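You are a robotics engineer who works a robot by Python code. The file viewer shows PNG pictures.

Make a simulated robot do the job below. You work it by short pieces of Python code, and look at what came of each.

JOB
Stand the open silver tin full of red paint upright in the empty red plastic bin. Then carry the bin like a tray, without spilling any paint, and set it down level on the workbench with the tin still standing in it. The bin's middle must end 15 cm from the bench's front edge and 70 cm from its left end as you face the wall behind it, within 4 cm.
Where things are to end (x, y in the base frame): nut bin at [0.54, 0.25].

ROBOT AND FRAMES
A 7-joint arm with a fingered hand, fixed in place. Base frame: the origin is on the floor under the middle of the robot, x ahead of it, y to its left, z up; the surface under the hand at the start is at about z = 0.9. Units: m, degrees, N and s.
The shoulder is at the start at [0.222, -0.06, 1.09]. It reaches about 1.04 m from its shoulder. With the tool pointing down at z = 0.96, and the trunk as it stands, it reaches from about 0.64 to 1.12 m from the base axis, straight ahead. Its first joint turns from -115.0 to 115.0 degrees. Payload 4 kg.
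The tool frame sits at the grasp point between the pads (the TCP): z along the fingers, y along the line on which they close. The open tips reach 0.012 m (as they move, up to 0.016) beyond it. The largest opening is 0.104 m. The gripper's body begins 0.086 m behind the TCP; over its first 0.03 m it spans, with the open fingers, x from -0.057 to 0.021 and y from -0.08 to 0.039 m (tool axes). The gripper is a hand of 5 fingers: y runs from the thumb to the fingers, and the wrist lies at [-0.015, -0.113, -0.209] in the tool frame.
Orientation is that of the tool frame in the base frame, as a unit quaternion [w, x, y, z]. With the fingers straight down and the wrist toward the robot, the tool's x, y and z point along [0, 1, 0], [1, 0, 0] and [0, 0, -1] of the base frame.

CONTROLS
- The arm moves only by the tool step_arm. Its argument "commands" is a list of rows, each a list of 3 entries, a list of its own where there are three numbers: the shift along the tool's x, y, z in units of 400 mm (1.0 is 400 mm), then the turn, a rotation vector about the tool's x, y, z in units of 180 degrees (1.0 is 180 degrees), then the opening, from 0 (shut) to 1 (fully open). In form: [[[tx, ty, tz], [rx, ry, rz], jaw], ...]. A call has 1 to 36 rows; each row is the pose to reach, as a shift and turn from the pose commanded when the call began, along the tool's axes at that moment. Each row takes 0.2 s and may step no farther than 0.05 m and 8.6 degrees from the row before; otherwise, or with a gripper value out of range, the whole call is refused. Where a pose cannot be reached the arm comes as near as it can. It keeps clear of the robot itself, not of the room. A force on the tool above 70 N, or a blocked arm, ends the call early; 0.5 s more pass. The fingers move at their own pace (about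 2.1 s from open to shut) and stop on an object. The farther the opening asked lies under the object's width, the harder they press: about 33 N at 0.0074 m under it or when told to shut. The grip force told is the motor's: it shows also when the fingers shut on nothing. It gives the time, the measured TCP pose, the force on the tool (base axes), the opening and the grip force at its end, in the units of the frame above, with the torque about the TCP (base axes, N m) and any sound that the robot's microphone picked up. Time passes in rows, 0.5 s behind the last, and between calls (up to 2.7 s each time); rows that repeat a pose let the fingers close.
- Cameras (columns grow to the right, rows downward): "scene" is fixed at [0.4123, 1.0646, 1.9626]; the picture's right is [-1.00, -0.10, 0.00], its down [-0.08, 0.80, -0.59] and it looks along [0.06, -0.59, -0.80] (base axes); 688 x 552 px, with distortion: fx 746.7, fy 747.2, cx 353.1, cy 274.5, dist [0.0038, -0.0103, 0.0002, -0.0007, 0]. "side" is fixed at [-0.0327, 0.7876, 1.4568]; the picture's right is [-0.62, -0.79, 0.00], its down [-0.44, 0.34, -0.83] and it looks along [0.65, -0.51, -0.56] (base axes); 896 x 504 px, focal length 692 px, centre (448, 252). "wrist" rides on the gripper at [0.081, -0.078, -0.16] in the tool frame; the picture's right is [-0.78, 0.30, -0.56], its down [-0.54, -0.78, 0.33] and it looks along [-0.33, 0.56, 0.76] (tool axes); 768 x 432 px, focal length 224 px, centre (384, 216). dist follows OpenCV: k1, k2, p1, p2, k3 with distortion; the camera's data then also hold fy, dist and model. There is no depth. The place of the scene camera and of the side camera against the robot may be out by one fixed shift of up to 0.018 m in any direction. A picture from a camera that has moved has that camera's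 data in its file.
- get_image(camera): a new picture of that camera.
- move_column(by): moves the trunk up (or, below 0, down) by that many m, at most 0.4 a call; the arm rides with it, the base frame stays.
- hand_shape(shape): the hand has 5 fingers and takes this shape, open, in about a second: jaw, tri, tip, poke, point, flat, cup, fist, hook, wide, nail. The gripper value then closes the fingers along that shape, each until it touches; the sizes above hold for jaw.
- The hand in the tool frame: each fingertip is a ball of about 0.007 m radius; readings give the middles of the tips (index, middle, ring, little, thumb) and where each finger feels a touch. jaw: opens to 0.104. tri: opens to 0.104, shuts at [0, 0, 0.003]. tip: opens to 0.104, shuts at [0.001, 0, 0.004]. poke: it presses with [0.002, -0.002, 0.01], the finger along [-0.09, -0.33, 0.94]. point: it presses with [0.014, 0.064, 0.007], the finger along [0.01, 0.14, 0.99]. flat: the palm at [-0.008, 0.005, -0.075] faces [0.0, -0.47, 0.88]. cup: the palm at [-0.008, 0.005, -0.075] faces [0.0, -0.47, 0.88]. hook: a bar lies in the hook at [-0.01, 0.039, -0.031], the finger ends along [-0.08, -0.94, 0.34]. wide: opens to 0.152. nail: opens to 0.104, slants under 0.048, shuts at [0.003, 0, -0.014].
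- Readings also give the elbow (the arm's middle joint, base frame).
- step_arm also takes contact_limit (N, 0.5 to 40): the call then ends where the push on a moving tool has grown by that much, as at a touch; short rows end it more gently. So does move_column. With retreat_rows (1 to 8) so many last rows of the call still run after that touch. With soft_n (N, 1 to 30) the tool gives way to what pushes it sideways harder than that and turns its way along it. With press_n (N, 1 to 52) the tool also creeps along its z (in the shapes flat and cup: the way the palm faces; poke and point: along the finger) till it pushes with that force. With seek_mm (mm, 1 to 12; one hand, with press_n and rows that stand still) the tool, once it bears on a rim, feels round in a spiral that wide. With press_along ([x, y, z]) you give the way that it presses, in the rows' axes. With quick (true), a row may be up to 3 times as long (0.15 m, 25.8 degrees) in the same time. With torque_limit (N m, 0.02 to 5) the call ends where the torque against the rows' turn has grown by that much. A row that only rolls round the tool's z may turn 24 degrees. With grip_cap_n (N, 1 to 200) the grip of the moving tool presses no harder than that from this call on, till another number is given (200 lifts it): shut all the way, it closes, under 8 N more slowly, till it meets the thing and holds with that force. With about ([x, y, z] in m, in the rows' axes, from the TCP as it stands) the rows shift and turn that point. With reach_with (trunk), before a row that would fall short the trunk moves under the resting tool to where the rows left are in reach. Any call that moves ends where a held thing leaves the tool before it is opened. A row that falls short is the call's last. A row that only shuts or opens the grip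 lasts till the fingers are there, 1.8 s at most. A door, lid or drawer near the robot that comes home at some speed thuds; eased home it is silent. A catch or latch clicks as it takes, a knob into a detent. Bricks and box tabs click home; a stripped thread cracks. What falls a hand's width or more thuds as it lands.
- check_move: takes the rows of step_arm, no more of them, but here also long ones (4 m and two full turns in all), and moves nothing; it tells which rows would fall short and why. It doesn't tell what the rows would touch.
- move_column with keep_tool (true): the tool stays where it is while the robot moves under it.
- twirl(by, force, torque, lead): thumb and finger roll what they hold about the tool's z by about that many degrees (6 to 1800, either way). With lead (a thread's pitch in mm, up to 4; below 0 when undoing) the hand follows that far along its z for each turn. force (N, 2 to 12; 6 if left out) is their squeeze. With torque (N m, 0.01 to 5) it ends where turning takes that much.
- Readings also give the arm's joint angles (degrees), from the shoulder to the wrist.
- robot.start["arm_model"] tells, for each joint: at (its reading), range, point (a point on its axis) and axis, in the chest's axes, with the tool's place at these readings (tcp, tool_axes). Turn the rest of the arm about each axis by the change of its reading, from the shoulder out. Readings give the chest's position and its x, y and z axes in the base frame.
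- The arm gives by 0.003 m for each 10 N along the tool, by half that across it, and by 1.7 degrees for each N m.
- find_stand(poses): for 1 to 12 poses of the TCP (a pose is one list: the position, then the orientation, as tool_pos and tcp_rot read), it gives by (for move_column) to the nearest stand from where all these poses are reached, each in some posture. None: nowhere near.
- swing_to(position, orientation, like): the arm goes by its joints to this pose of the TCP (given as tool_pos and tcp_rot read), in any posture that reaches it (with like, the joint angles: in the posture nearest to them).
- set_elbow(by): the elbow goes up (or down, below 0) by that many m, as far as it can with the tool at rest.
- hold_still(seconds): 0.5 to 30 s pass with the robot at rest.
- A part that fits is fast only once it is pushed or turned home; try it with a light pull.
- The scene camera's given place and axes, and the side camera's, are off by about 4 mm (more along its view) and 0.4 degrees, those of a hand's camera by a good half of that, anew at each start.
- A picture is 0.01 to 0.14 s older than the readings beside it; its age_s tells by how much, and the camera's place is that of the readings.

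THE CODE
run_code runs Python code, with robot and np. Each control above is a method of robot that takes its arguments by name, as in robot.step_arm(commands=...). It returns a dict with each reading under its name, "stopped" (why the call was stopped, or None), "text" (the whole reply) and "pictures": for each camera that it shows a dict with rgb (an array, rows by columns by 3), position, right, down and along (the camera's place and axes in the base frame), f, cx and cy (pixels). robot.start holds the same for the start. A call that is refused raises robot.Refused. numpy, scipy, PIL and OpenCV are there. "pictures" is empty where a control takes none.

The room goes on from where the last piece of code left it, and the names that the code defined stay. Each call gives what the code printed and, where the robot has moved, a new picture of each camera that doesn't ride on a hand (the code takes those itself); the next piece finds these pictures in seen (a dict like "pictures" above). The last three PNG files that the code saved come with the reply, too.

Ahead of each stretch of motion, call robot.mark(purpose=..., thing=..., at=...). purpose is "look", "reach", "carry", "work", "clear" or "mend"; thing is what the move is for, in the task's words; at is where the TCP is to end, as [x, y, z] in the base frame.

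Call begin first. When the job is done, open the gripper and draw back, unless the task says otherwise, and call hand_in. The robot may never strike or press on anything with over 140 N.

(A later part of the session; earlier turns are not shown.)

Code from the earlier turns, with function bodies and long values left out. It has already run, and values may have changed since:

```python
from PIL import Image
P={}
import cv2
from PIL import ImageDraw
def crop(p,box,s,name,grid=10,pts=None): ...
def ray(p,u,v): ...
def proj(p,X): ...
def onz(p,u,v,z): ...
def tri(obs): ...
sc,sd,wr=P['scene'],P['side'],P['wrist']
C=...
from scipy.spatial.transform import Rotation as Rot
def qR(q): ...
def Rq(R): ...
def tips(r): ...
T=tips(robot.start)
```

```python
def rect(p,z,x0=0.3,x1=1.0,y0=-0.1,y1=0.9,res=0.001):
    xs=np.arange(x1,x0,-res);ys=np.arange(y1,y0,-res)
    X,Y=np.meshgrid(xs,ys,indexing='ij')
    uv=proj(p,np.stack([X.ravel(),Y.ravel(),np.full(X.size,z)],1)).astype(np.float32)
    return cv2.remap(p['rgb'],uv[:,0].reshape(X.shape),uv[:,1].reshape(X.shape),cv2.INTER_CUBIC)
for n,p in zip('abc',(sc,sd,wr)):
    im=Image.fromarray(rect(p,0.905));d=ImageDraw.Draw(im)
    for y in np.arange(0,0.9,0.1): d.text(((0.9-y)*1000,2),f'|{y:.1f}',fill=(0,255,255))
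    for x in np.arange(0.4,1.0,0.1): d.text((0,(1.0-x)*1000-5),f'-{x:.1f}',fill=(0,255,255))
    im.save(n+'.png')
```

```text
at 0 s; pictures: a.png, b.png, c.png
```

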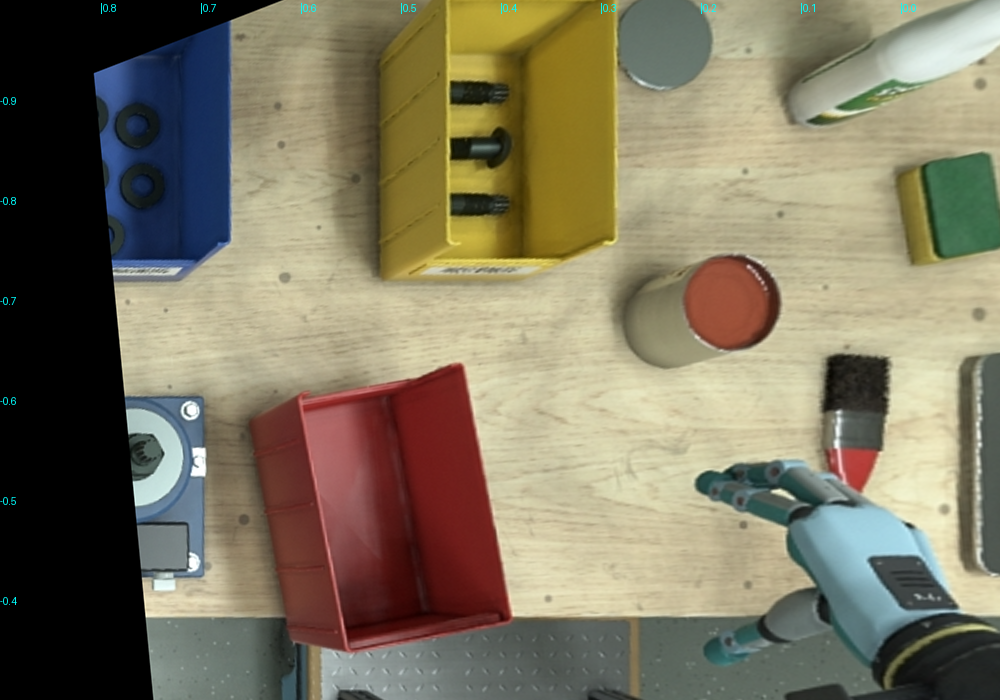

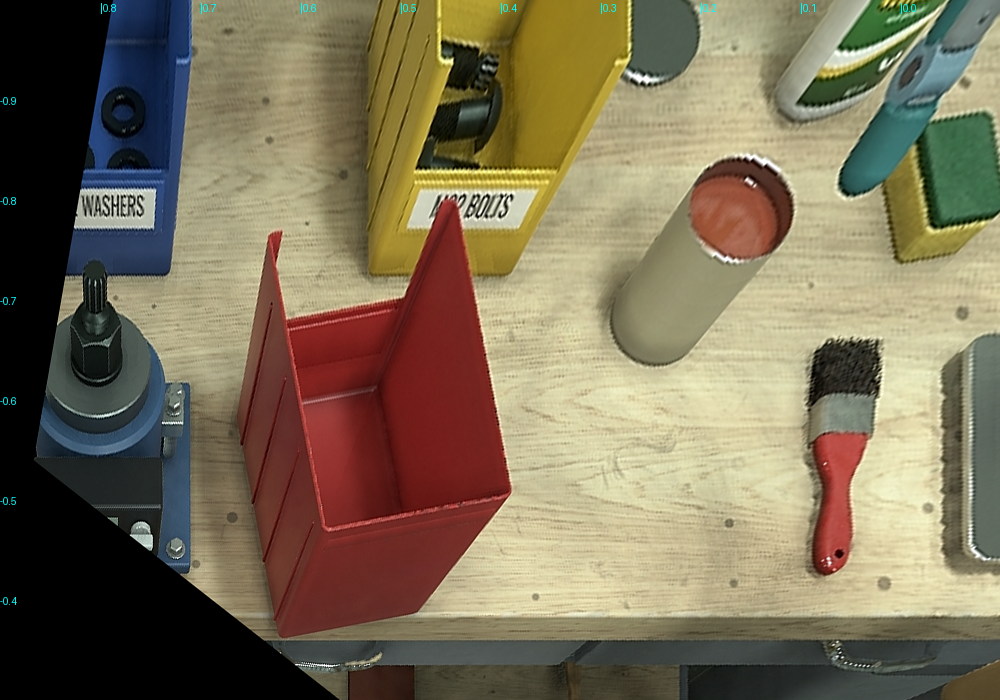

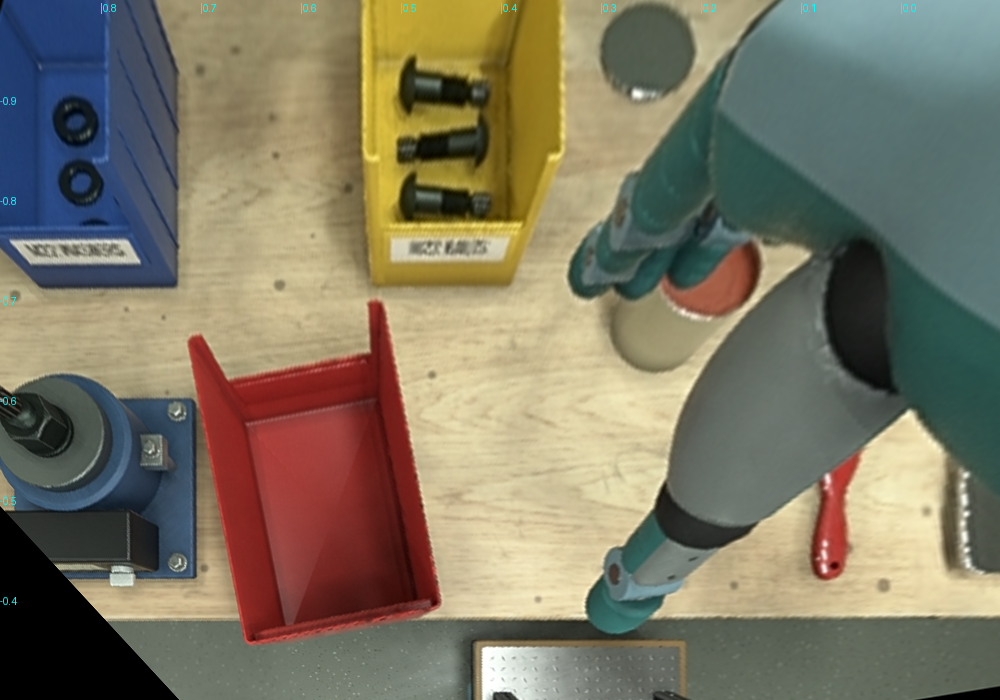

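```python
from scipy.optimize import least_squares
RI={k:rect(p,0.905) for k,p in zip('abc',(sc,sd,wr))}
cams={'a':sc,'b':sd,'c':wr}
def blob(k,c,r,w=8):
    g=cv2.GaussianBlur(RI[k].astype(np.float32).mean(2),(0,0),1.0)
    for _ in range(3):
        ci,ri=int(round(c)),int(round(r))
        W=g[ri-w:ri+w+1,ci-w:ci+w+1]; bg=np.percentile(W,70); D=np.clip(bg-W-0.45*(bg-W.min()),0,None)
        yy,xx=np.mgrid[-w:w+1,-w:w+1]; c=ci+(D*xx).sum()/D.sum(); r=ri+(D*yy).sum()/D.sum()
    return proj(cams[k],[1.0-r*0.001,0.9-c*0.001,0.905])[0]
KN=[dict(a=(285,277),c=(279,285)),dict(a=(355,178),b=(344,175),c=(348,188)),dict(a=(278,106),b=(266,101),c=(272,118)),
dict(a=(244,520),b=(232,517)),dict(a=(547,598),b=(535,596),c=(537,601)),dict(a=(745,584),b=(733,583),c=(733,584)),
dict(a=(742,524),b=(729,523)),dict(a=(945,509),b=(928,508),c=(927,511)),dict(b=(884,583),c=(883,586)),dict(a=(979,314),b=(962,313)),
dict(a=(319,227),b=(307,225),c=(312,235)),dict(a=(242,37),b=(230,31),c=(236,50))]
KO=[{k:blob(k,*v) for k,v in d.items()} for d in KN]
FO=[dict(a=(428,229.5),b=(466.3,128.6),c=(359.8,320.5)),dict(a=(346.3,229.2),b=(389.5,99.5),c=(393,200.3)),dict(a=(352.5,219),b=(392,78),c=(404.7,195))]
FO+=[dict(zip('abc',v)) for v in C.values()]
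def adj(p,x):
    q=dict(p);R=Rot.from_rotvec(x[3:6]).as_matrix()
    q['position']=np.array(p['position'])+x[:3]
    for k in('right','down','along'): q[k]=R@np.array(p[k])
    return q
X0=[tri([(cams[k],*v) for k,v in d.items()])[0] for d in KO+FO]
nK=len(KO)
def unpack(x):
    return {k:adj(cams[k],x[6*i:6*i+6]) for i,k in enumerate('abc')},x[18],x[19:19+2*nK].reshape(-1,2),x[19+2*nK:].reshape(-1,3)
def res(x):
    cs,z,K,F=unpack(x);r=[]
    for d,k2 in zip(KO,K):
        for k,v in d.items(): r+=list((proj(cs[k],[k2[0],k2[1],z])[0]-v)/0.5)
    for i,(d,f) in enumerate(zip(FO,F)):
        for k,v in d.items(): r+=list((proj(cs[k],f)[0]-v)/(0.6 if i<3 else 1.2))
    r+=list(x[0:3]/0.010)+list(x[6:9]/0.010)+list(x[12:15]/0.002)
    for i,s in enumerate((0.3,0.3,0.18)): r+=list(x[6*i+3:6*i+6]/np.radians(s))
    return np.array(r)
x0=np.r_[np.zeros(18),0.905,np.array(X0[:nK])[:,:2].ravel(),np.array(X0[nK:]).ravel()]
s=least_squares(res,x0);cs,zb,K,F=unpack(s.x)
print('cost',s.cost,len(s.fun),len(x0));print(s.x[:18].reshape(3,6));print('z bench',zb);print(F)
cov=np.linalg.inv(s.jac.T@s.jac);print('sd',np.sqrt(np.diag(cov))[:19], np.sqrt(np.diag(cov))[-12:])
ADJ={'scene':s.x[0:6].copy(),'side':s.x[6:12].copy()}
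```

```text
cost 3.5112461516129048 122 64
[[ 0.0003  0.0054 -0.0038  0.0034  0.0005  0.0017]
 [-0.0005 -0.001  -0.0068 -0.0038  0.0031 -0.0007]
 [ 0.     -0.0002  0.0004  0.0013 -0.002  -0.0004]]
z bench 0.896346101533636
[[0.3756 0.4455 1.2148]
 [0.4817 0.4502 1.2081]
 [0.4733 0.4523 1.2316]
 [0.6105 0.5205 1.0207]
 [0.3854 0.4762 1.0216]
 [0.3573 0.619  1.0208]
 [0.5826 0.6626 1.0205]]
sd [0.0035 0.0062 0.0067 0.0024 0.0027 0.0026 0.0046 0.0035 0.0024 0.0018 0.0019 0.0026 0.0019 0.002  0.0019 0.0022 0.0021 0.0024 0.0057] [0.0041 0.0025 0.0049 0.0024 0.0025 0.0048 0.0022 0.0023 0.0046 0.0037 0.0026 0.0047]
at 0 s; pictures: none, as the robot has not moved
```

```python
s=least_squares(lambda x: np.r_[res(x),(x[18]-0.9)/0.003],s.x);cs,zb,K,F=unpack(s.x)
print(s.x[:18].reshape(3,6),zb);print(F)
ADJ={'scene':s.x[0:6].copy(),'side':s.x[6:12].copy(),'wrist':s.x[12:18].copy()}
SC,SD,WR=cs['a'],cs['b'],cs['c']
def px(box,s,X,Y): return (box[0]+X/s-0.5,box[1]+Y/s-0.5)
top_a=[px((205,180),10,*q) for q in [(440,160),(300,190),(195,272),(162,390),(215,490),(380,556),(570,515),(665,420),(683,330),(620,215)]]
bot_a=[px((205,180),10,*q) for q in [(440,825),(300,785),(600,782),(700,690)]]
top_b=[px((390,150),10,*q) for q in [(500,166),(300,205),(192,305),(290,425),(520,464),(700,428),(820,320),(720,212)]]
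bot_b=[px((390,150),10,*q) for q in [(500,908),(300,868),(720,862),(215,800)]]
top_c=[px((370,190),10,*q) for q in [(400,360),(435,440),(490,503),(565,525),(635,485),(658,410)]]
bot_c=[px((370,190),10,*q) for q in [(212,400),(245,520),(370,597),(300,572)]]
def tinres(x):
    r=[]
    for p,t,b in((SC,top_a,bot_a),(SD,top_b,bot_b),(WR,top_c,bot_c)):
        for q in t: r.append(np.linalg.norm(onz(p,*q,x[3])[:2]-x[:2])-x[2])
        for q in b: r.append(np.linalg.norm(onz(p,*q,zb)[:2]-x[:2])-x[2])
    return np.array(r)
t=least_squares(tinres,[0.68,0.24,0.04,0.98]);print('tin x,y,r,ztop',t.x,'h',t.x[3]-zb,np.abs(t.fun).max())
# paint level
for p,pts in((SD,[px((390,150),10,*q) for q in [(500,228),(350,250),(230,325),(700,262)]]),(SC,[px((205,180),10,*q) for q in [(440,208),(560,232),(300,238)]])):
    f=least_squares(lambda z:[np.linalg.norm(onz(p,*q,z[0])[:2]-t.x[:2])-(t.x[2]-0.001) for q in pts],[0.97]);print('paint z',f.x,t.x[3]-f.x)
B=F[3:];print('centre',B.mean(0),'len',np.linalg.norm(B[0]-B[1]),np.linalg.norm(B[3]-B[2]),'wid',np.linalg.norm(B[1]-B[2]),np.linalg.norm(B[0]-B[3]))
d=(B[0]+B[3]-B[1]-B[2]);print('yaw',np.degrees(np.arctan2(d[1],d[0])));d=(B[2]+B[3]-B[1]-B[0]);print(np.degrees(np.arctan2(d[1],d[0]))-90)
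print('front edge',onz(SC,413.5,270,zb),onz(SC,400,470,zb),onz(SC,427.5,10,zb))
print('left end (wrist)',onz(WR,5,59,zb),onz(WR,155,12,zb))
print('low end top',tri([(SD,282,277.5),(WR,307,177.5)]),tri([(SC,258,370),(SD,282,277.5),(WR,307,177.5)]))
print('brush',onz(SC,284,179,zb+.005),onz(SC,287,158,zb+.005),onz(SD,641,258,zb+.005))
print('yellow corner',onz(SD,252,278,zb),onz(SD,341,243,zb),tri([(SC,201.5,262.5),(SD,336,167)]))
```

```text
[[-0.0001  0.0028 -0.0063  0.0034  0.0005  0.0017]
 [ 0.0014 -0.0021 -0.0068 -0.0039  0.003  -0.0007]
 [-0.0001 -0.      0.0009  0.0014 -0.0021 -0.0004]] 0.8992170025420743
[[0.3754 0.4461 1.216 ]
 [0.481  0.4507 1.2093]
 [0.4726 0.4528 1.2328]
 [0.6092 0.5206 1.0229]
 [0.3852 0.4766 1.0238]
 [0.3573 0.6187 1.023 ]
 [0.5814 0.662  1.0227]]
tin x,y,r,ztop [0.6776 0.2417 0.0451 0.9741] h 0.07484649991408854 0.0014116928523375191
paint z [0.9643] [0.0098]
paint z [0.9632] [0.0109]
centre [0.4833 0.5695 1.0231] len 0.2282494216628153 0.2282667427661465 wid 0.1447640249107294 0.1440826543366438
yaw 11.03668590688075
11.11824293606783
front edge [0.382  0.276  0.8992] [0.3837 0.6444 0.8992] [ 0.3865 -0.4942  0.8992]
left end (wrist) [0.5398 0.9405 0.8992] [0.7819 0.9406 0.8992]
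low end top (array([0.6093, 0.5291, 0.9669]), [0.0003, 0.0003]) (array([0.6093, 0.5308, 0.965 ]), [0.0041, 0.0023, 0.0019])
brush [0.6413 0.0857 0.9042] [0.6439 0.0291 0.9042] [0.4285 0.0788 0.9042]
yellow corner [0.7229 0.5258 0.8992] [0.7243 0.3867 0.8992] (array([0.7163, 0.3876, 1.0252]), [0.0002, 0.0002])
at 0 s; pictures: none, as the robot has not moved
```

```python
R0=qR(robot.start['tcp_rot']);p0=np.array(robot.start['tool_pos'])
def totool(X,p=p0,R=R0): return R.T@(np.array(X)-p)
for n,o in {'thumb DIP pin':[(SC,428,229.5),(SD,466.3,128.6),(WR,359.8,320.5)],
 'thumb MCP ball':[(SC,422,209),(SD,463.5,84),(WR,402,305)],
 'thumb tip vis':[(SC,433.3,232.3),(SD,480.5,149),(WR,356,338)],
 'thumb bulge':[(SC,414.5,199),(SD,451,52),(WR,424,279)],
 'index tip vis':[(SC,341.3,230.7),(SD,393,108),(WR,394,203.5)],
 'index DIP':[(SC,346.3,229.2),(SD,389.5,99.5),(WR,393,200.3)],
 'index PIP':[(SC,352.5,219),(SD,392,78),(WR,404.7,195)],
 'index MCP':[(SC,365,193),(SD,405,33)],
 'ring DIP':[(SD,415.5,84),(WR,424.5,212)]}.items():
    X,e=tri(o);print(n,totool(X),e)
def Ryaw(yaw,tilt=0.0):
    a=np.radians(yaw);y=np.array([np.cos(a),np.sin(a),0]);z=np.array([0,0,-1.]);x=np.cross(y,z)
    return np.stack([x,y,z],1)@Rot.from_rotvec([np.radians(tilt),0,0]).as_matrix()
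def mkrows(poses,cmd):
    p,R=cmd;rows=[]
    for (q,Q,j) in poses:
        rows.append([list(map(float,R.T@(np.array(q)-p)/0.4)),list(map(float,Rot.from_matrix(R.T@Q).as_rotvec()/np.pi)),float(j)])
    return rows
CMD=(p0.copy(),Ryaw(0))
way=[((0.678,0.242,1.05),Ryaw(11),1),((0.678,0.242,0.95),Ryaw(11),1),((0.678,0.242,1.11),Ryaw(11),1),((0.484,0.565,1.11),Ryaw(11),1),((0.484,0.565,0.955),Ryaw(11),1),((0.484,0.565,1.08),Ryaw(11),1),
((0.47,0.64,1.08),Ryaw(101),1),((0.47,0.64,0.965),Ryaw(101),1),((0.54,0.323,0.975),Ryaw(90),1),((0.54,0.323,1.1),Ryaw(90),1)]
r=robot.check_move(commands=mkrows(way,CMD));print(r['text'])
crop(sc,(320,90,500,255),6,'a.png')
crop(sd,(370,0,550,175),6,'b.png')
```

```text
thumb DIP pin [ 0.0083 -0.0564 -0.0174] [0.0003, 0.0003, 0.0001]
thumb MCP ball [ 0.0036 -0.0458 -0.0513] [0.0006, 0.0004, 0.0003]
thumb tip vis [-0.002  -0.0644  0.0004] [0.0002, 0.0007, 0.0006]
thumb bulge [ 0.0099 -0.0358 -0.0751] [0.0008, 0.0016, 0.0013]
index tip vis [0.005  0.0568 0.0018] [0.0006, 0.0003, 0.0006]
index DIP [ 0.013   0.0491 -0.0109] [0.0001, 0.0002, 0.0002]
index PIP [ 0.0151  0.0408 -0.0343] [0.0001, 0.0001, 0.0002]
index MCP [ 0.0089  0.0261 -0.0771] [0.0007, 0.0007]
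ring DIP [-0.0215  0.0566 -0.0158] [0.0003, 0.0003]
every row is in reach
fingertips at the last pose, as now bent (base frame): [[0.532, 0.381, 1.098], [0.549, 0.382, 1.097], [0.566, 0.382, 1.101], [0.581, 0.38, 1.12], [0.538, 0.264, 1.099]]
at 0 s; pictures: scene, side, a.png, b.png
```

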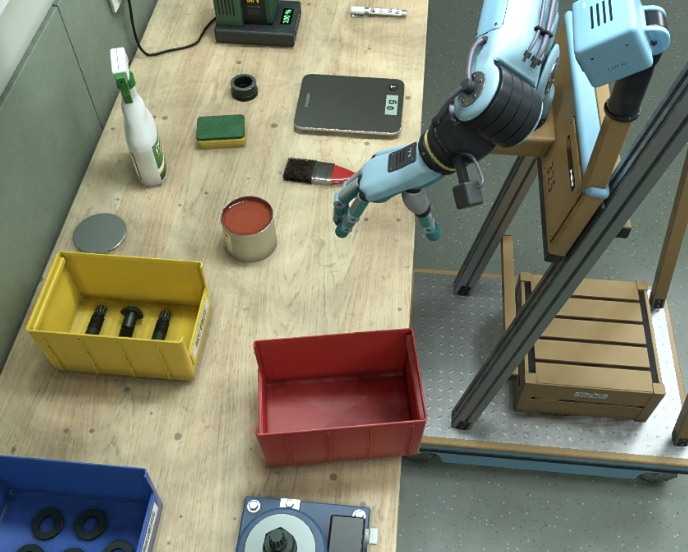

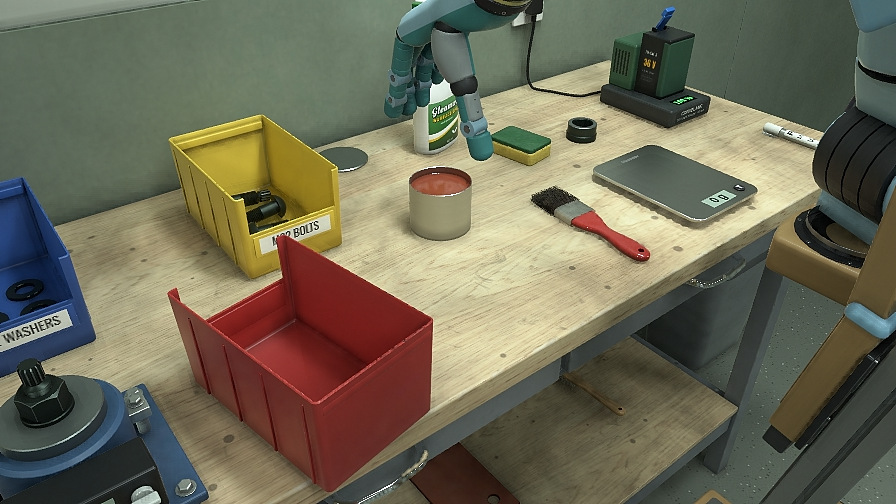

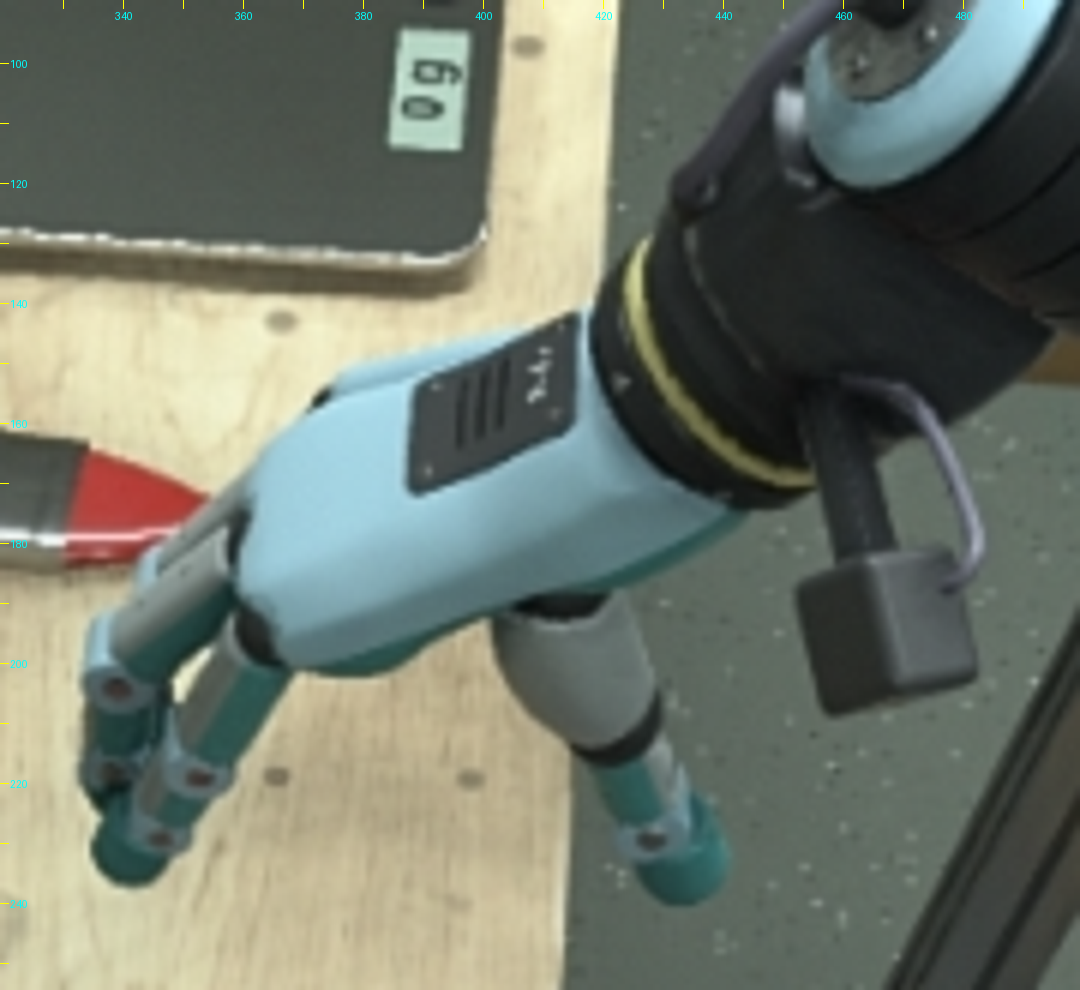

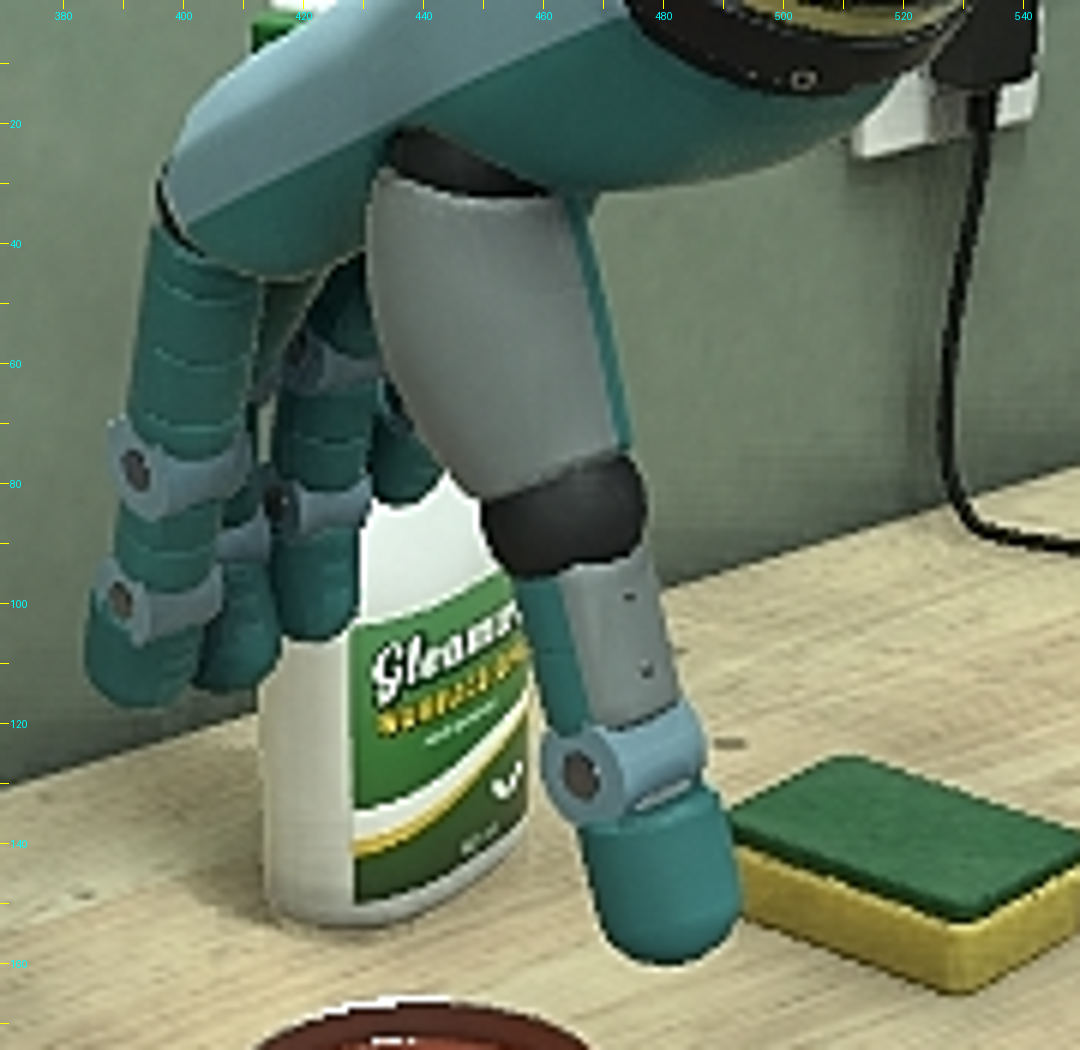

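```python
from scipy.spatial.transform import Slerp
from scipy.interpolate import CubicSpline
def mj(t): return t**3*(10-15*t+6*t*t)
def sm(t): t=np.clip(t,0,1); return t*t*(3-2*t)
def bez(ctrl,n,prof=mj):
    ctrl=np.array(ctrl,float);u=np.linspace(0,1,400)
    from scipy.special import comb
    m=len(ctrl)-1
    pts=sum(comb(m,i)*((u**i)*(1-u)**(m-i))[:,None]*ctrl[i] for i in range(m+1))
    L=np.r_[0,np.cumsum(np.linalg.norm(np.diff(pts,axis=0),axis=1))]
    s=prof(np.arange(1,n+1)/n)
    return np.stack([np.interp(s*L[-1],L,pts[:,k]) for k in range(3)],1),s
def slerp(Ra,Rb,s): return Slerp([0,1],Rot.from_matrix([Ra,Rb]))(np.clip(s,0,1)).as_matrix()
LOG=[]
def go(poses,show=True,**kw):
    global CMD,last
    r=robot.step_arm(commands=mkrows(poses,CMD),**kw);last=r;LOG.append(r)
    if r['stopped'] is None: CMD=(np.array(poses[-1][0],float),poses[-1][1])
    else: print('STOPPED',r['stopped']); CMD=(np.array(r['tool_pos']),qR(r['tcp_rot']))
    if show: print(r['text']);print('err pos',np.array(r['tool_pos'])-CMD[0],'rot',np.degrees(Rot.from_matrix(CMD[1].T@qR(r['tcp_rot'])).as_rotvec()))
    return r
def pics():
    o={}
    for c in('scene','side','wrist'):
        p=robot.get_image(camera=c)['pictures'][c];o[c]=adj(p,ADJ[c]) if c!='wrist' else p
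    return o['scene'],o['side'],o['wrist']
G=np.array([0.679,0.2496,0.954])
robot.mark(purpose='reach',thing='tin of red paint',at=list(G))
r=robot.hand_shape(shape='wide');print(r['text'])
pre=G+[0,0,0.06]
pts,s=bez([CMD[0],[0.60,0.31,1.17],pre+[0,0,0.08],pre],15)
Rs=slerp(CMD[1],Ryaw(11),s)
r=go([(p,R,1.0) for p,R in zip(pts,Rs)])
A,Bs,W=pics()
def circ(c,r,z,n=36): a=np.linspace(0,2*np.pi,n,endpoint=False);return np.stack([c[0]+r*np.cos(a),c[1]+r*np.sin(a),np.full(n,z)],1)
tin=t.x.copy()
X=np.r_[circ(tin,tin[2],tin[3]),tips(r)]
crop(W,(230,100,530,400),4,'c.png',pts=proj(W,X))
crop(Bs,(340,20,560,260),5,'b.png',pts=proj(Bs,X))
crop(A,(160,70,360,280),5,'a.png',pts=proj(A,X))
```

```text
time_s: 0.9
tool_pos: [0.4316, 0.4382, 1.1986]
tcp_rot: [0.0, 0.707, 0.707, -0.002]
force: [-0.2, -0.8, 0.7]
ft_torque: [-0.01, 0.0, 0.0]
finger_gap: 0.1513
finger_force: 0.1
shape: wide
fingertips: [[0.0065, 0.0817, -0.0147], [-0.0108, 0.0824, -0.0122], [-0.028, 0.0819, -0.016], [-0.0449, 0.0722, -0.0325], [-0.0006, -0.0836, -0.0144]]
joint angles: [-68.7, 11.9, 12.1, 97.9, -42.1, 69.4, 95.4]
elbow: [0.2607, 0.0624, 1.4978]
trunk travel left (down, up): [-0.625, 0.285]
chest position: [0.2218, 0.0, 1.09]
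chest axes: [[1.0, 0.0, -0.0006], [0.0, 1.0, -0.0005], [0.0006, 0.0005, 1.0]]
time_s: 5.0
tool_pos: [0.6779, 0.2496, 1.015]
tcp_rot: [0.001, 0.636, 0.771, -0.001]
force: [0.4, 0.8, -0.8]
ft_torque: [0.01, 0.01, -0.02]
finger_gap: 0.152
finger_force: 0.2
shape: wide
fingertips: [[0.0065, 0.0817, -0.0147], [-0.0113, 0.0835, -0.0134], [-0.0283, 0.0844, -0.0167], [-0.0453, 0.0759, -0.0348], [0.0004, -0.0823, -0.0141]]
joint angles: [-47.1, 17.6, -10.2, 121.7, -61.0, 15.0, 83.4]
elbow: [0.3381, 0.0548, 1.4826]
joints allow a turn about the tool's z of: [190.0, -240.0]
trunk travel left (down, up): [-0.625, 0.285]
chest position: [0.222, -0.0002, 1.09]
chest axes: [[1.0, 0.0, -0.0008], [0.0, 1.0, -0.0002], [0.0008, 0.0002, 1.0]]
err pos [-0.0011  0.      0.001 ] rot [ 0.0155 -0.1614  0.0386]
at 5 s; pictures: scene, side, c.png, b.png, a.png
```

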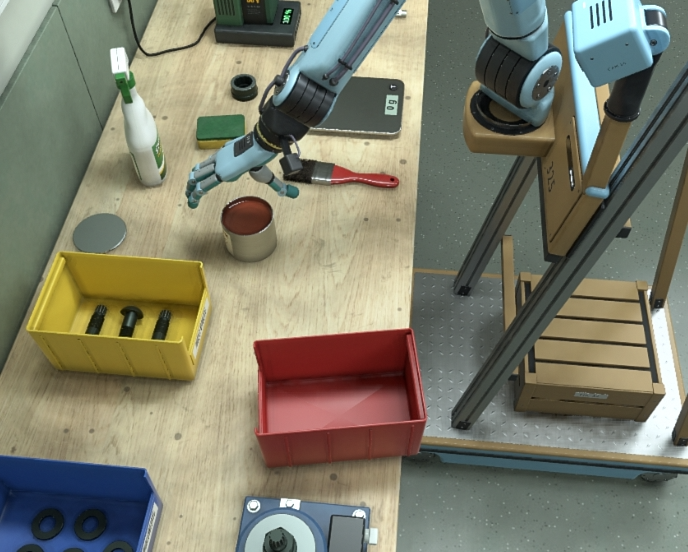

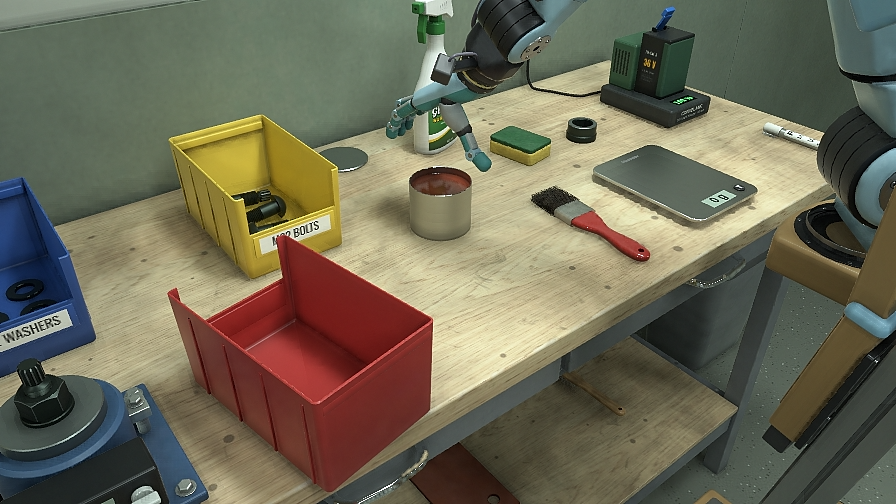

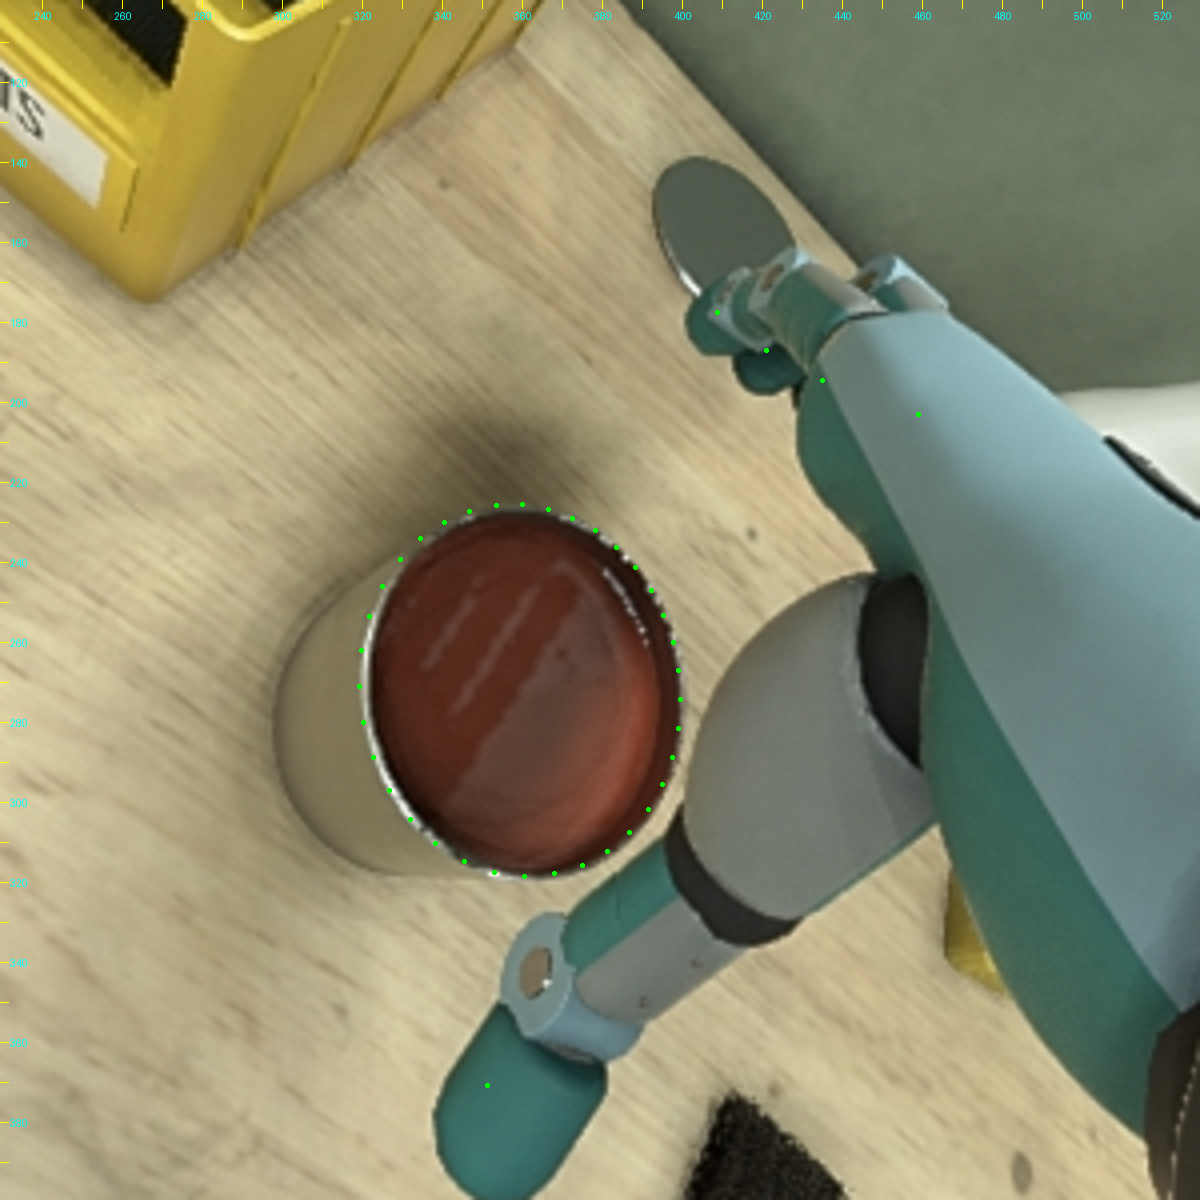

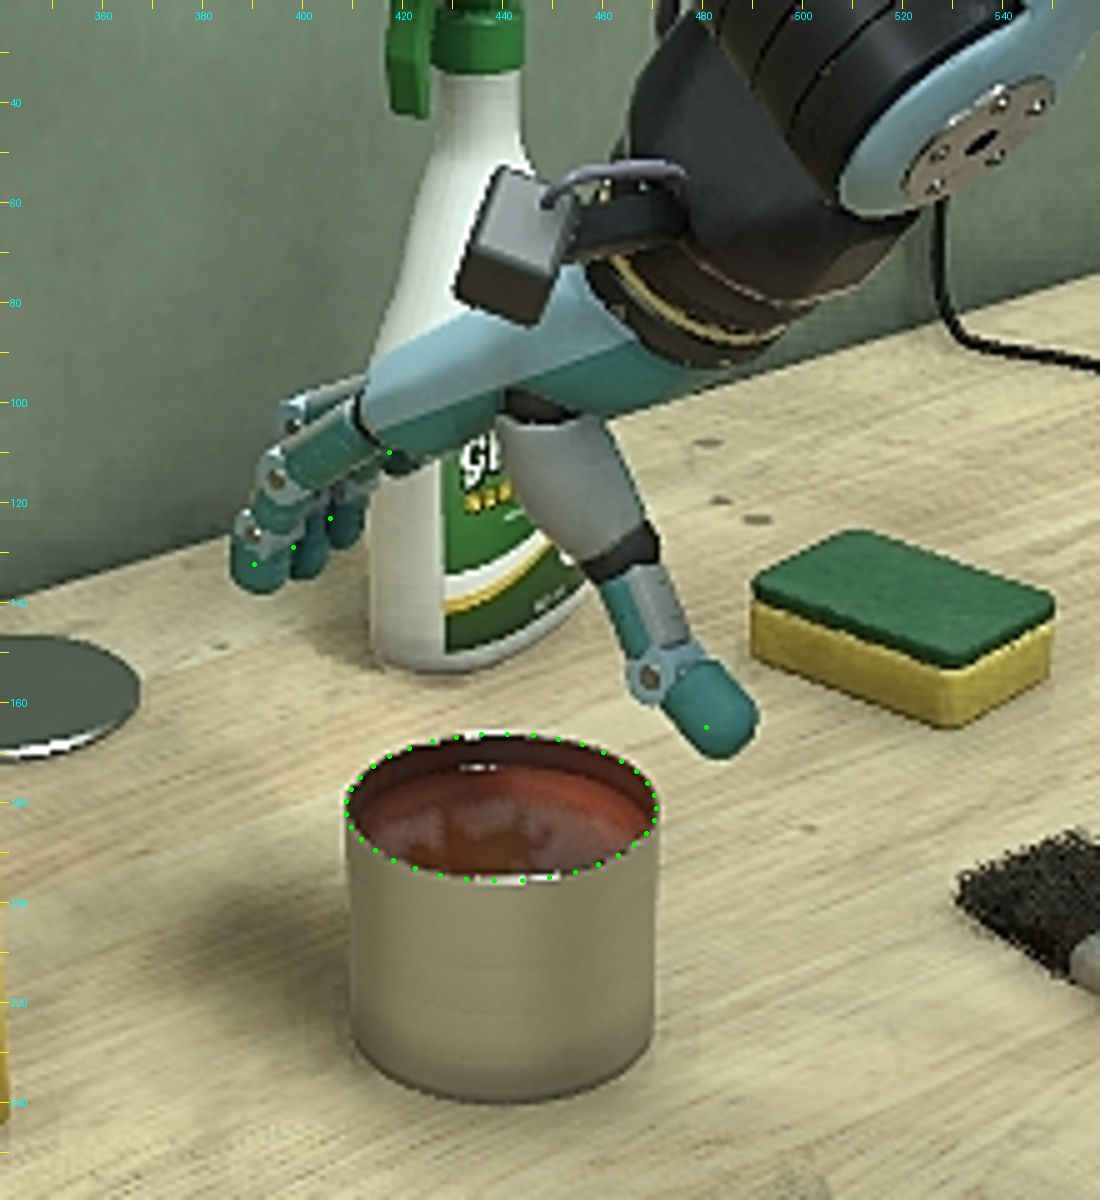

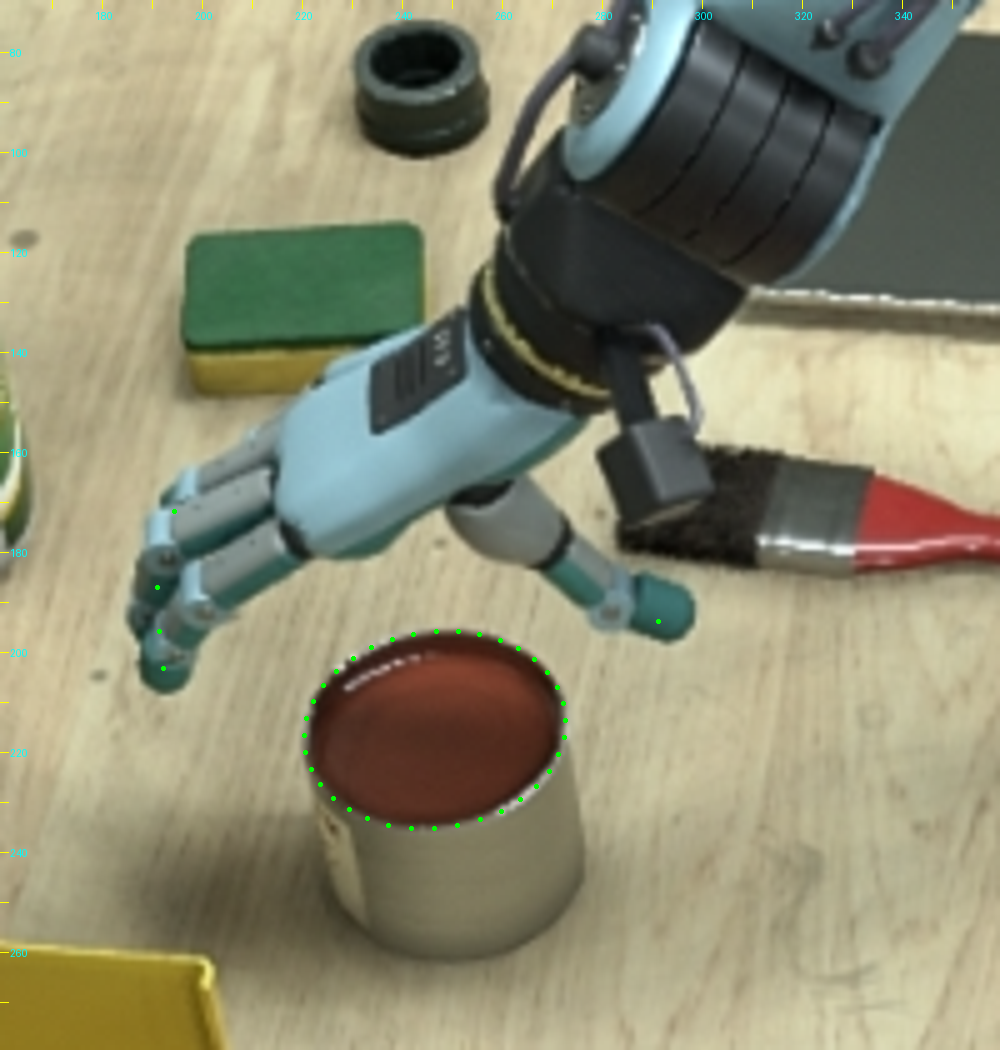

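```python
G=np.array([0.679,0.2492,0.953])
pts,s=bez([CMD[0],G],7)
r=go([(p,Ryaw(11),1.0-0.17*sm(k)) for p,k in zip(pts,np.arange(1,8)/7)])
A,Bs,W=pics()
X=np.r_[circ(tin,tin[2],tin[3]),tips(r)]
crop(W,(280,130,530,400),4,'c.png',pts=proj(W,X))
crop(Bs,(370,100,520,250),7,'b.png',pts=proj(Bs,X))
crop(A,(180,150,320,280),7,'a.png',pts=proj(A,X))
```

```text
time_s: 6.9
tool_pos: [0.6758, 0.2495, 0.9541]
tcp_rot: [-0.001, 0.636, 0.772, -0.002]
force: [0.3, 0.1, 0.3]
ft_torque: [0.0, 0.01, -0.01]
finger_gap: 0.1273
finger_force: 0.0
shape: wide
fingertips: [[0.0063, 0.0674, -0.0036], [-0.0113, 0.07, -0.0026], [-0.0268, 0.0706, -0.0057], [-0.0443, 0.067, -0.0271], [0.0001, -0.0703, -0.0053]]
joint angles: [-73.8, 30.5, -43.4, 124.2, -75.9, -3.1, 106.6]
elbow: [0.3156, 0.1638, 1.4418]
joints allow a turn about the tool's z of: [190.0, -290.0]
trunk travel left (down, up): [-0.625, 0.285]
chest position: [0.2231, 0.0002, 1.0896]
chest axes: [[1.0, 0.0001, -0.0008], [-0.0001, 1.0, -0.0004], [0.0008, 0.0004, 1.0]]
err pos [-0.0032  0.0003  0.0011] rot [ 0.2497 -0.0573 -0.0343]
at 7 s; pictures: scene, side, c.png, b.png, a.png
```

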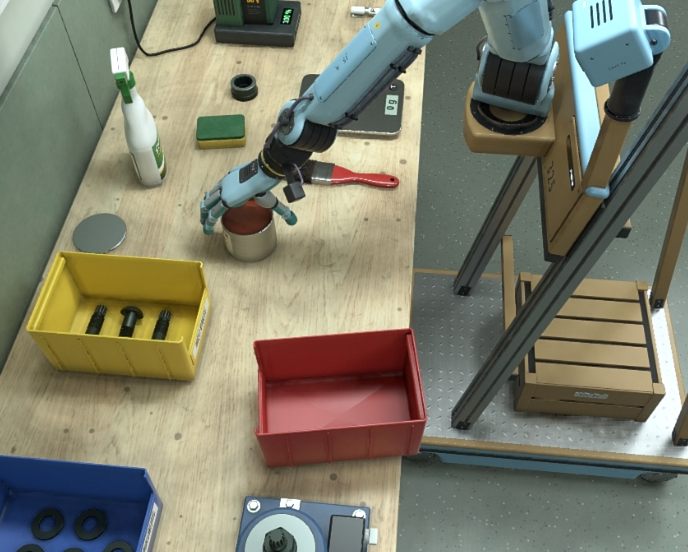

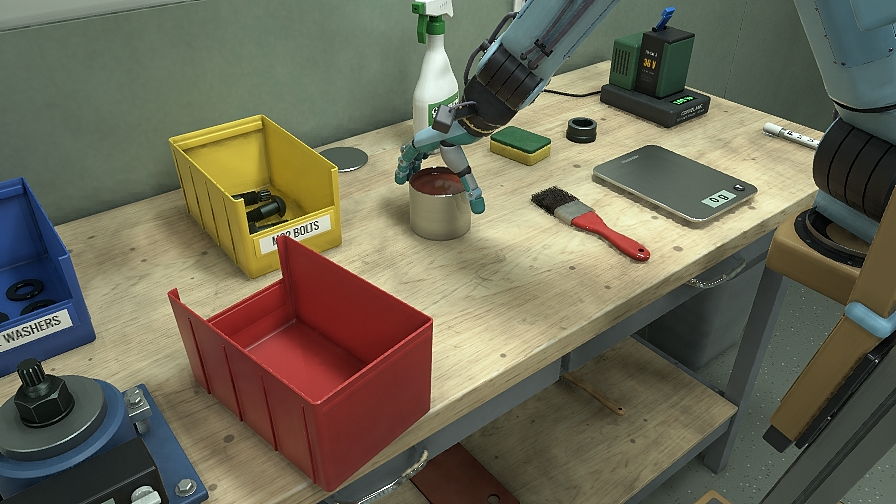

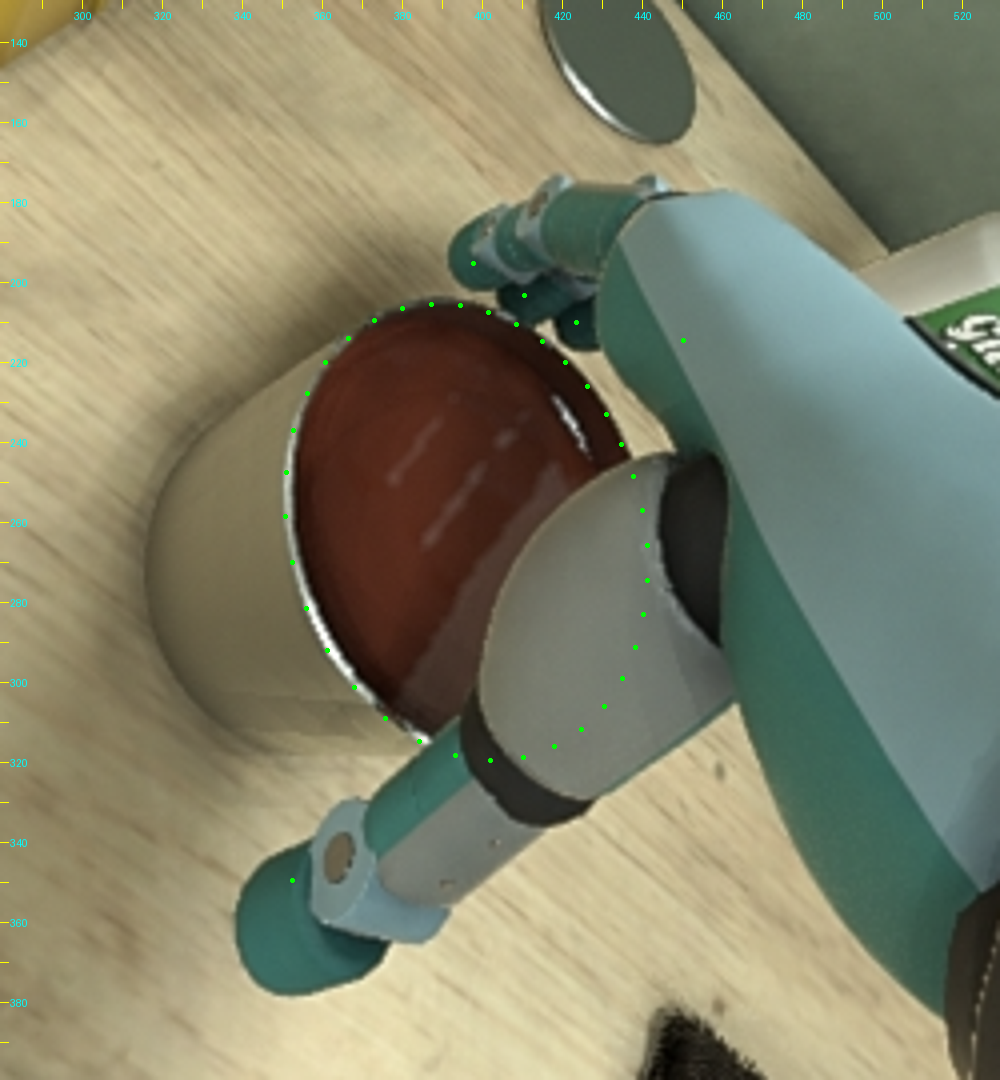

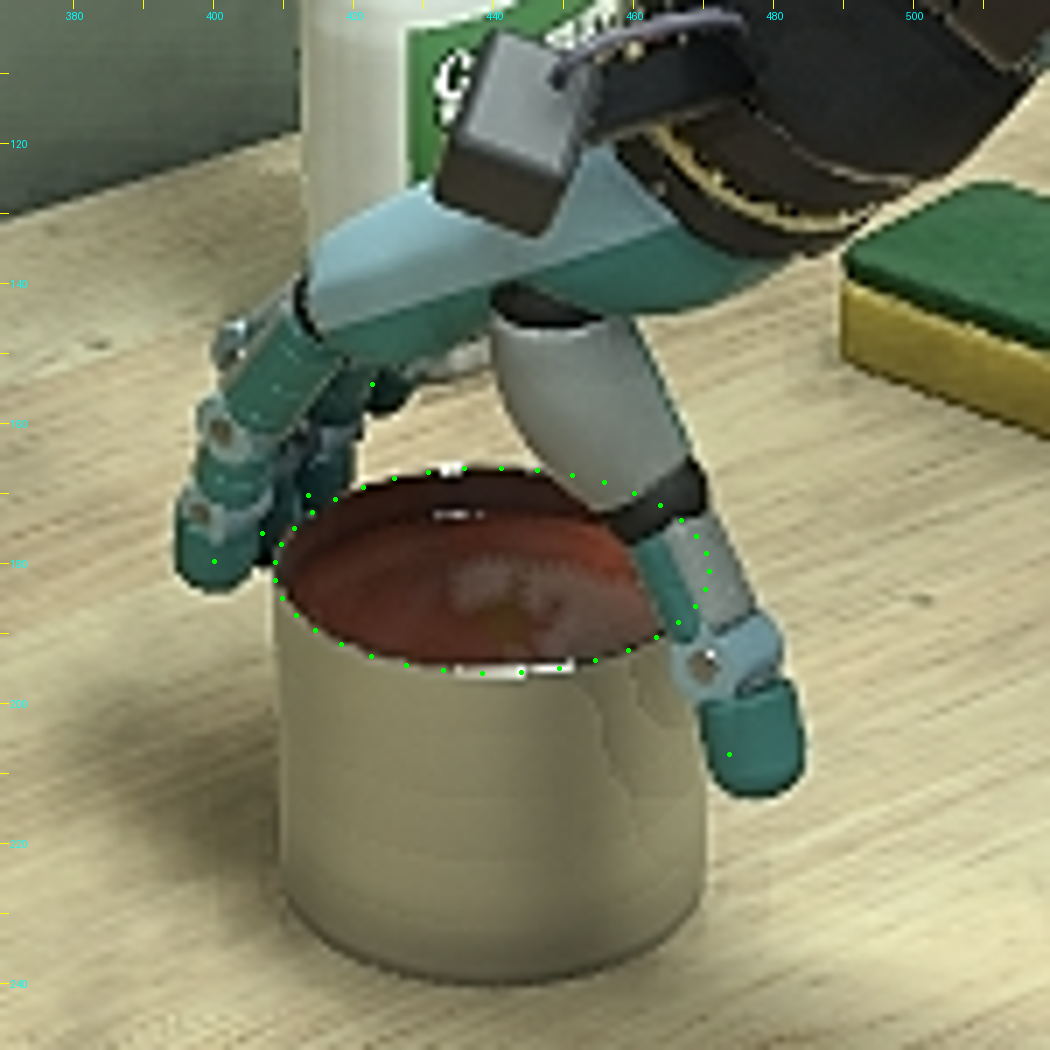

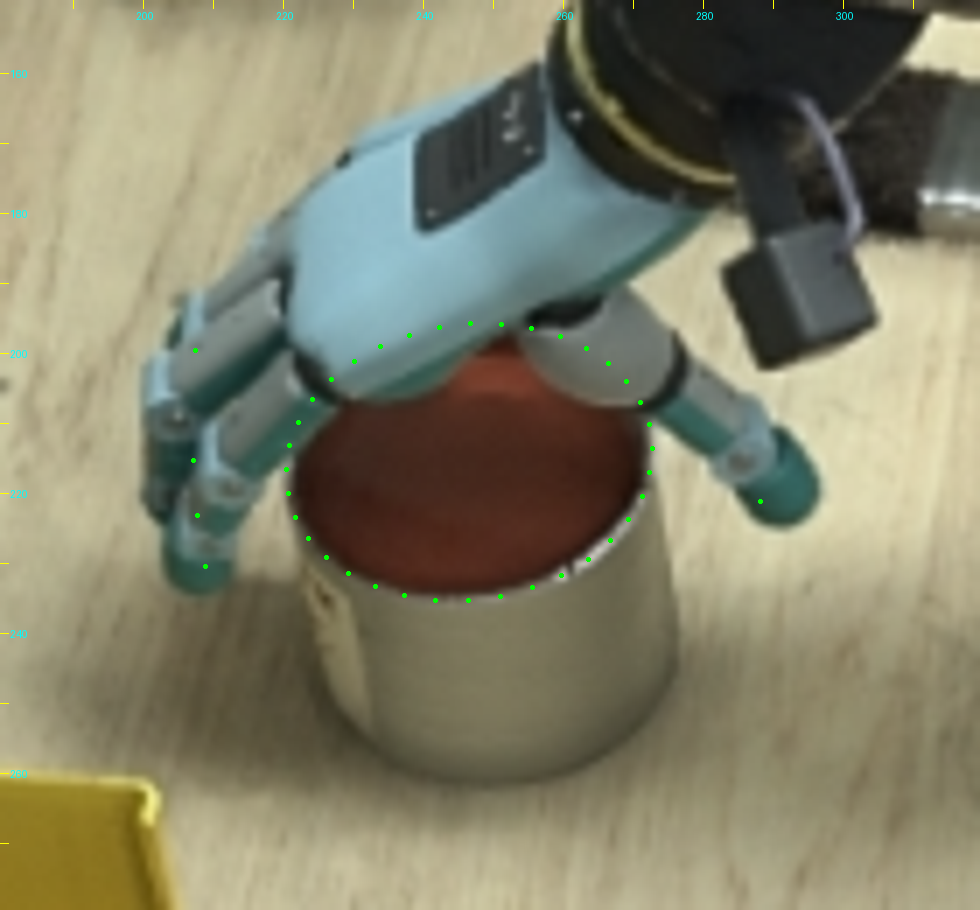

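```python
r=go([(G,Ryaw(11),0.46)])
A,Bs,W=pics()
X=np.r_[circ(tin,tin[2],tin[3]),tips(r)]
crop(W,(280,130,530,400),4,'c.png',pts=proj(W,X))
crop(Bs,(370,100,520,250),7,'b.png',pts=proj(Bs,X))
crop(A,(180,150,320,280),7,'a.png',pts=proj(A,X))
```

```text
time_s: 8.7
tool_pos: [0.6755, 0.2497, 0.9546]
tcp_rot: [-0.001, 0.636, 0.772, -0.002]
force: [-1.4, 0.9, 2.6]
mean force: [0.19, 0.15, 0.31]
ft_torque: [-0.13, 0.11, -0.03]
finger_gap: 0.0861
finger_force: 32.5
shape: wide
fingertips: [[0.0059, 0.0482, 0.0029], [-0.012, 0.0499, 0.0037], [-0.0289, 0.0452, -0.0001], [-0.0428, 0.0442, -0.013], [0.0012, -0.0499, 0.0046]]
touch: [[0.0045, 0.044, 0.0038], [-0.0107, 0.0454, 0.0044], [-0.0259, 0.0425, 0.0001], -, [0.0, -0.045, -0.0203]]
joint angles: [-73.4, 30.3, -42.8, 124.2, -76.2, -2.7, 106.7]
elbow: [0.3136, 0.161, 1.4384]
joints allow a turn about the tool's z of: [190.0, -290.0]
trunk travel left (down, up): [-0.625, 0.285]
chest position: [0.2229, 0.0002, 1.0896]
chest axes: [[1.0, 0.0, -0.0007], [0.0, 1.0, -0.0004], [0.0007, 0.0004, 1.0]]
err pos [-0.0035  0.0005  0.0016] rot [ 0.2497 -0.0573 -0.0343]
at 9 s; pictures: scene, side, c.png, b.png, a.png
```

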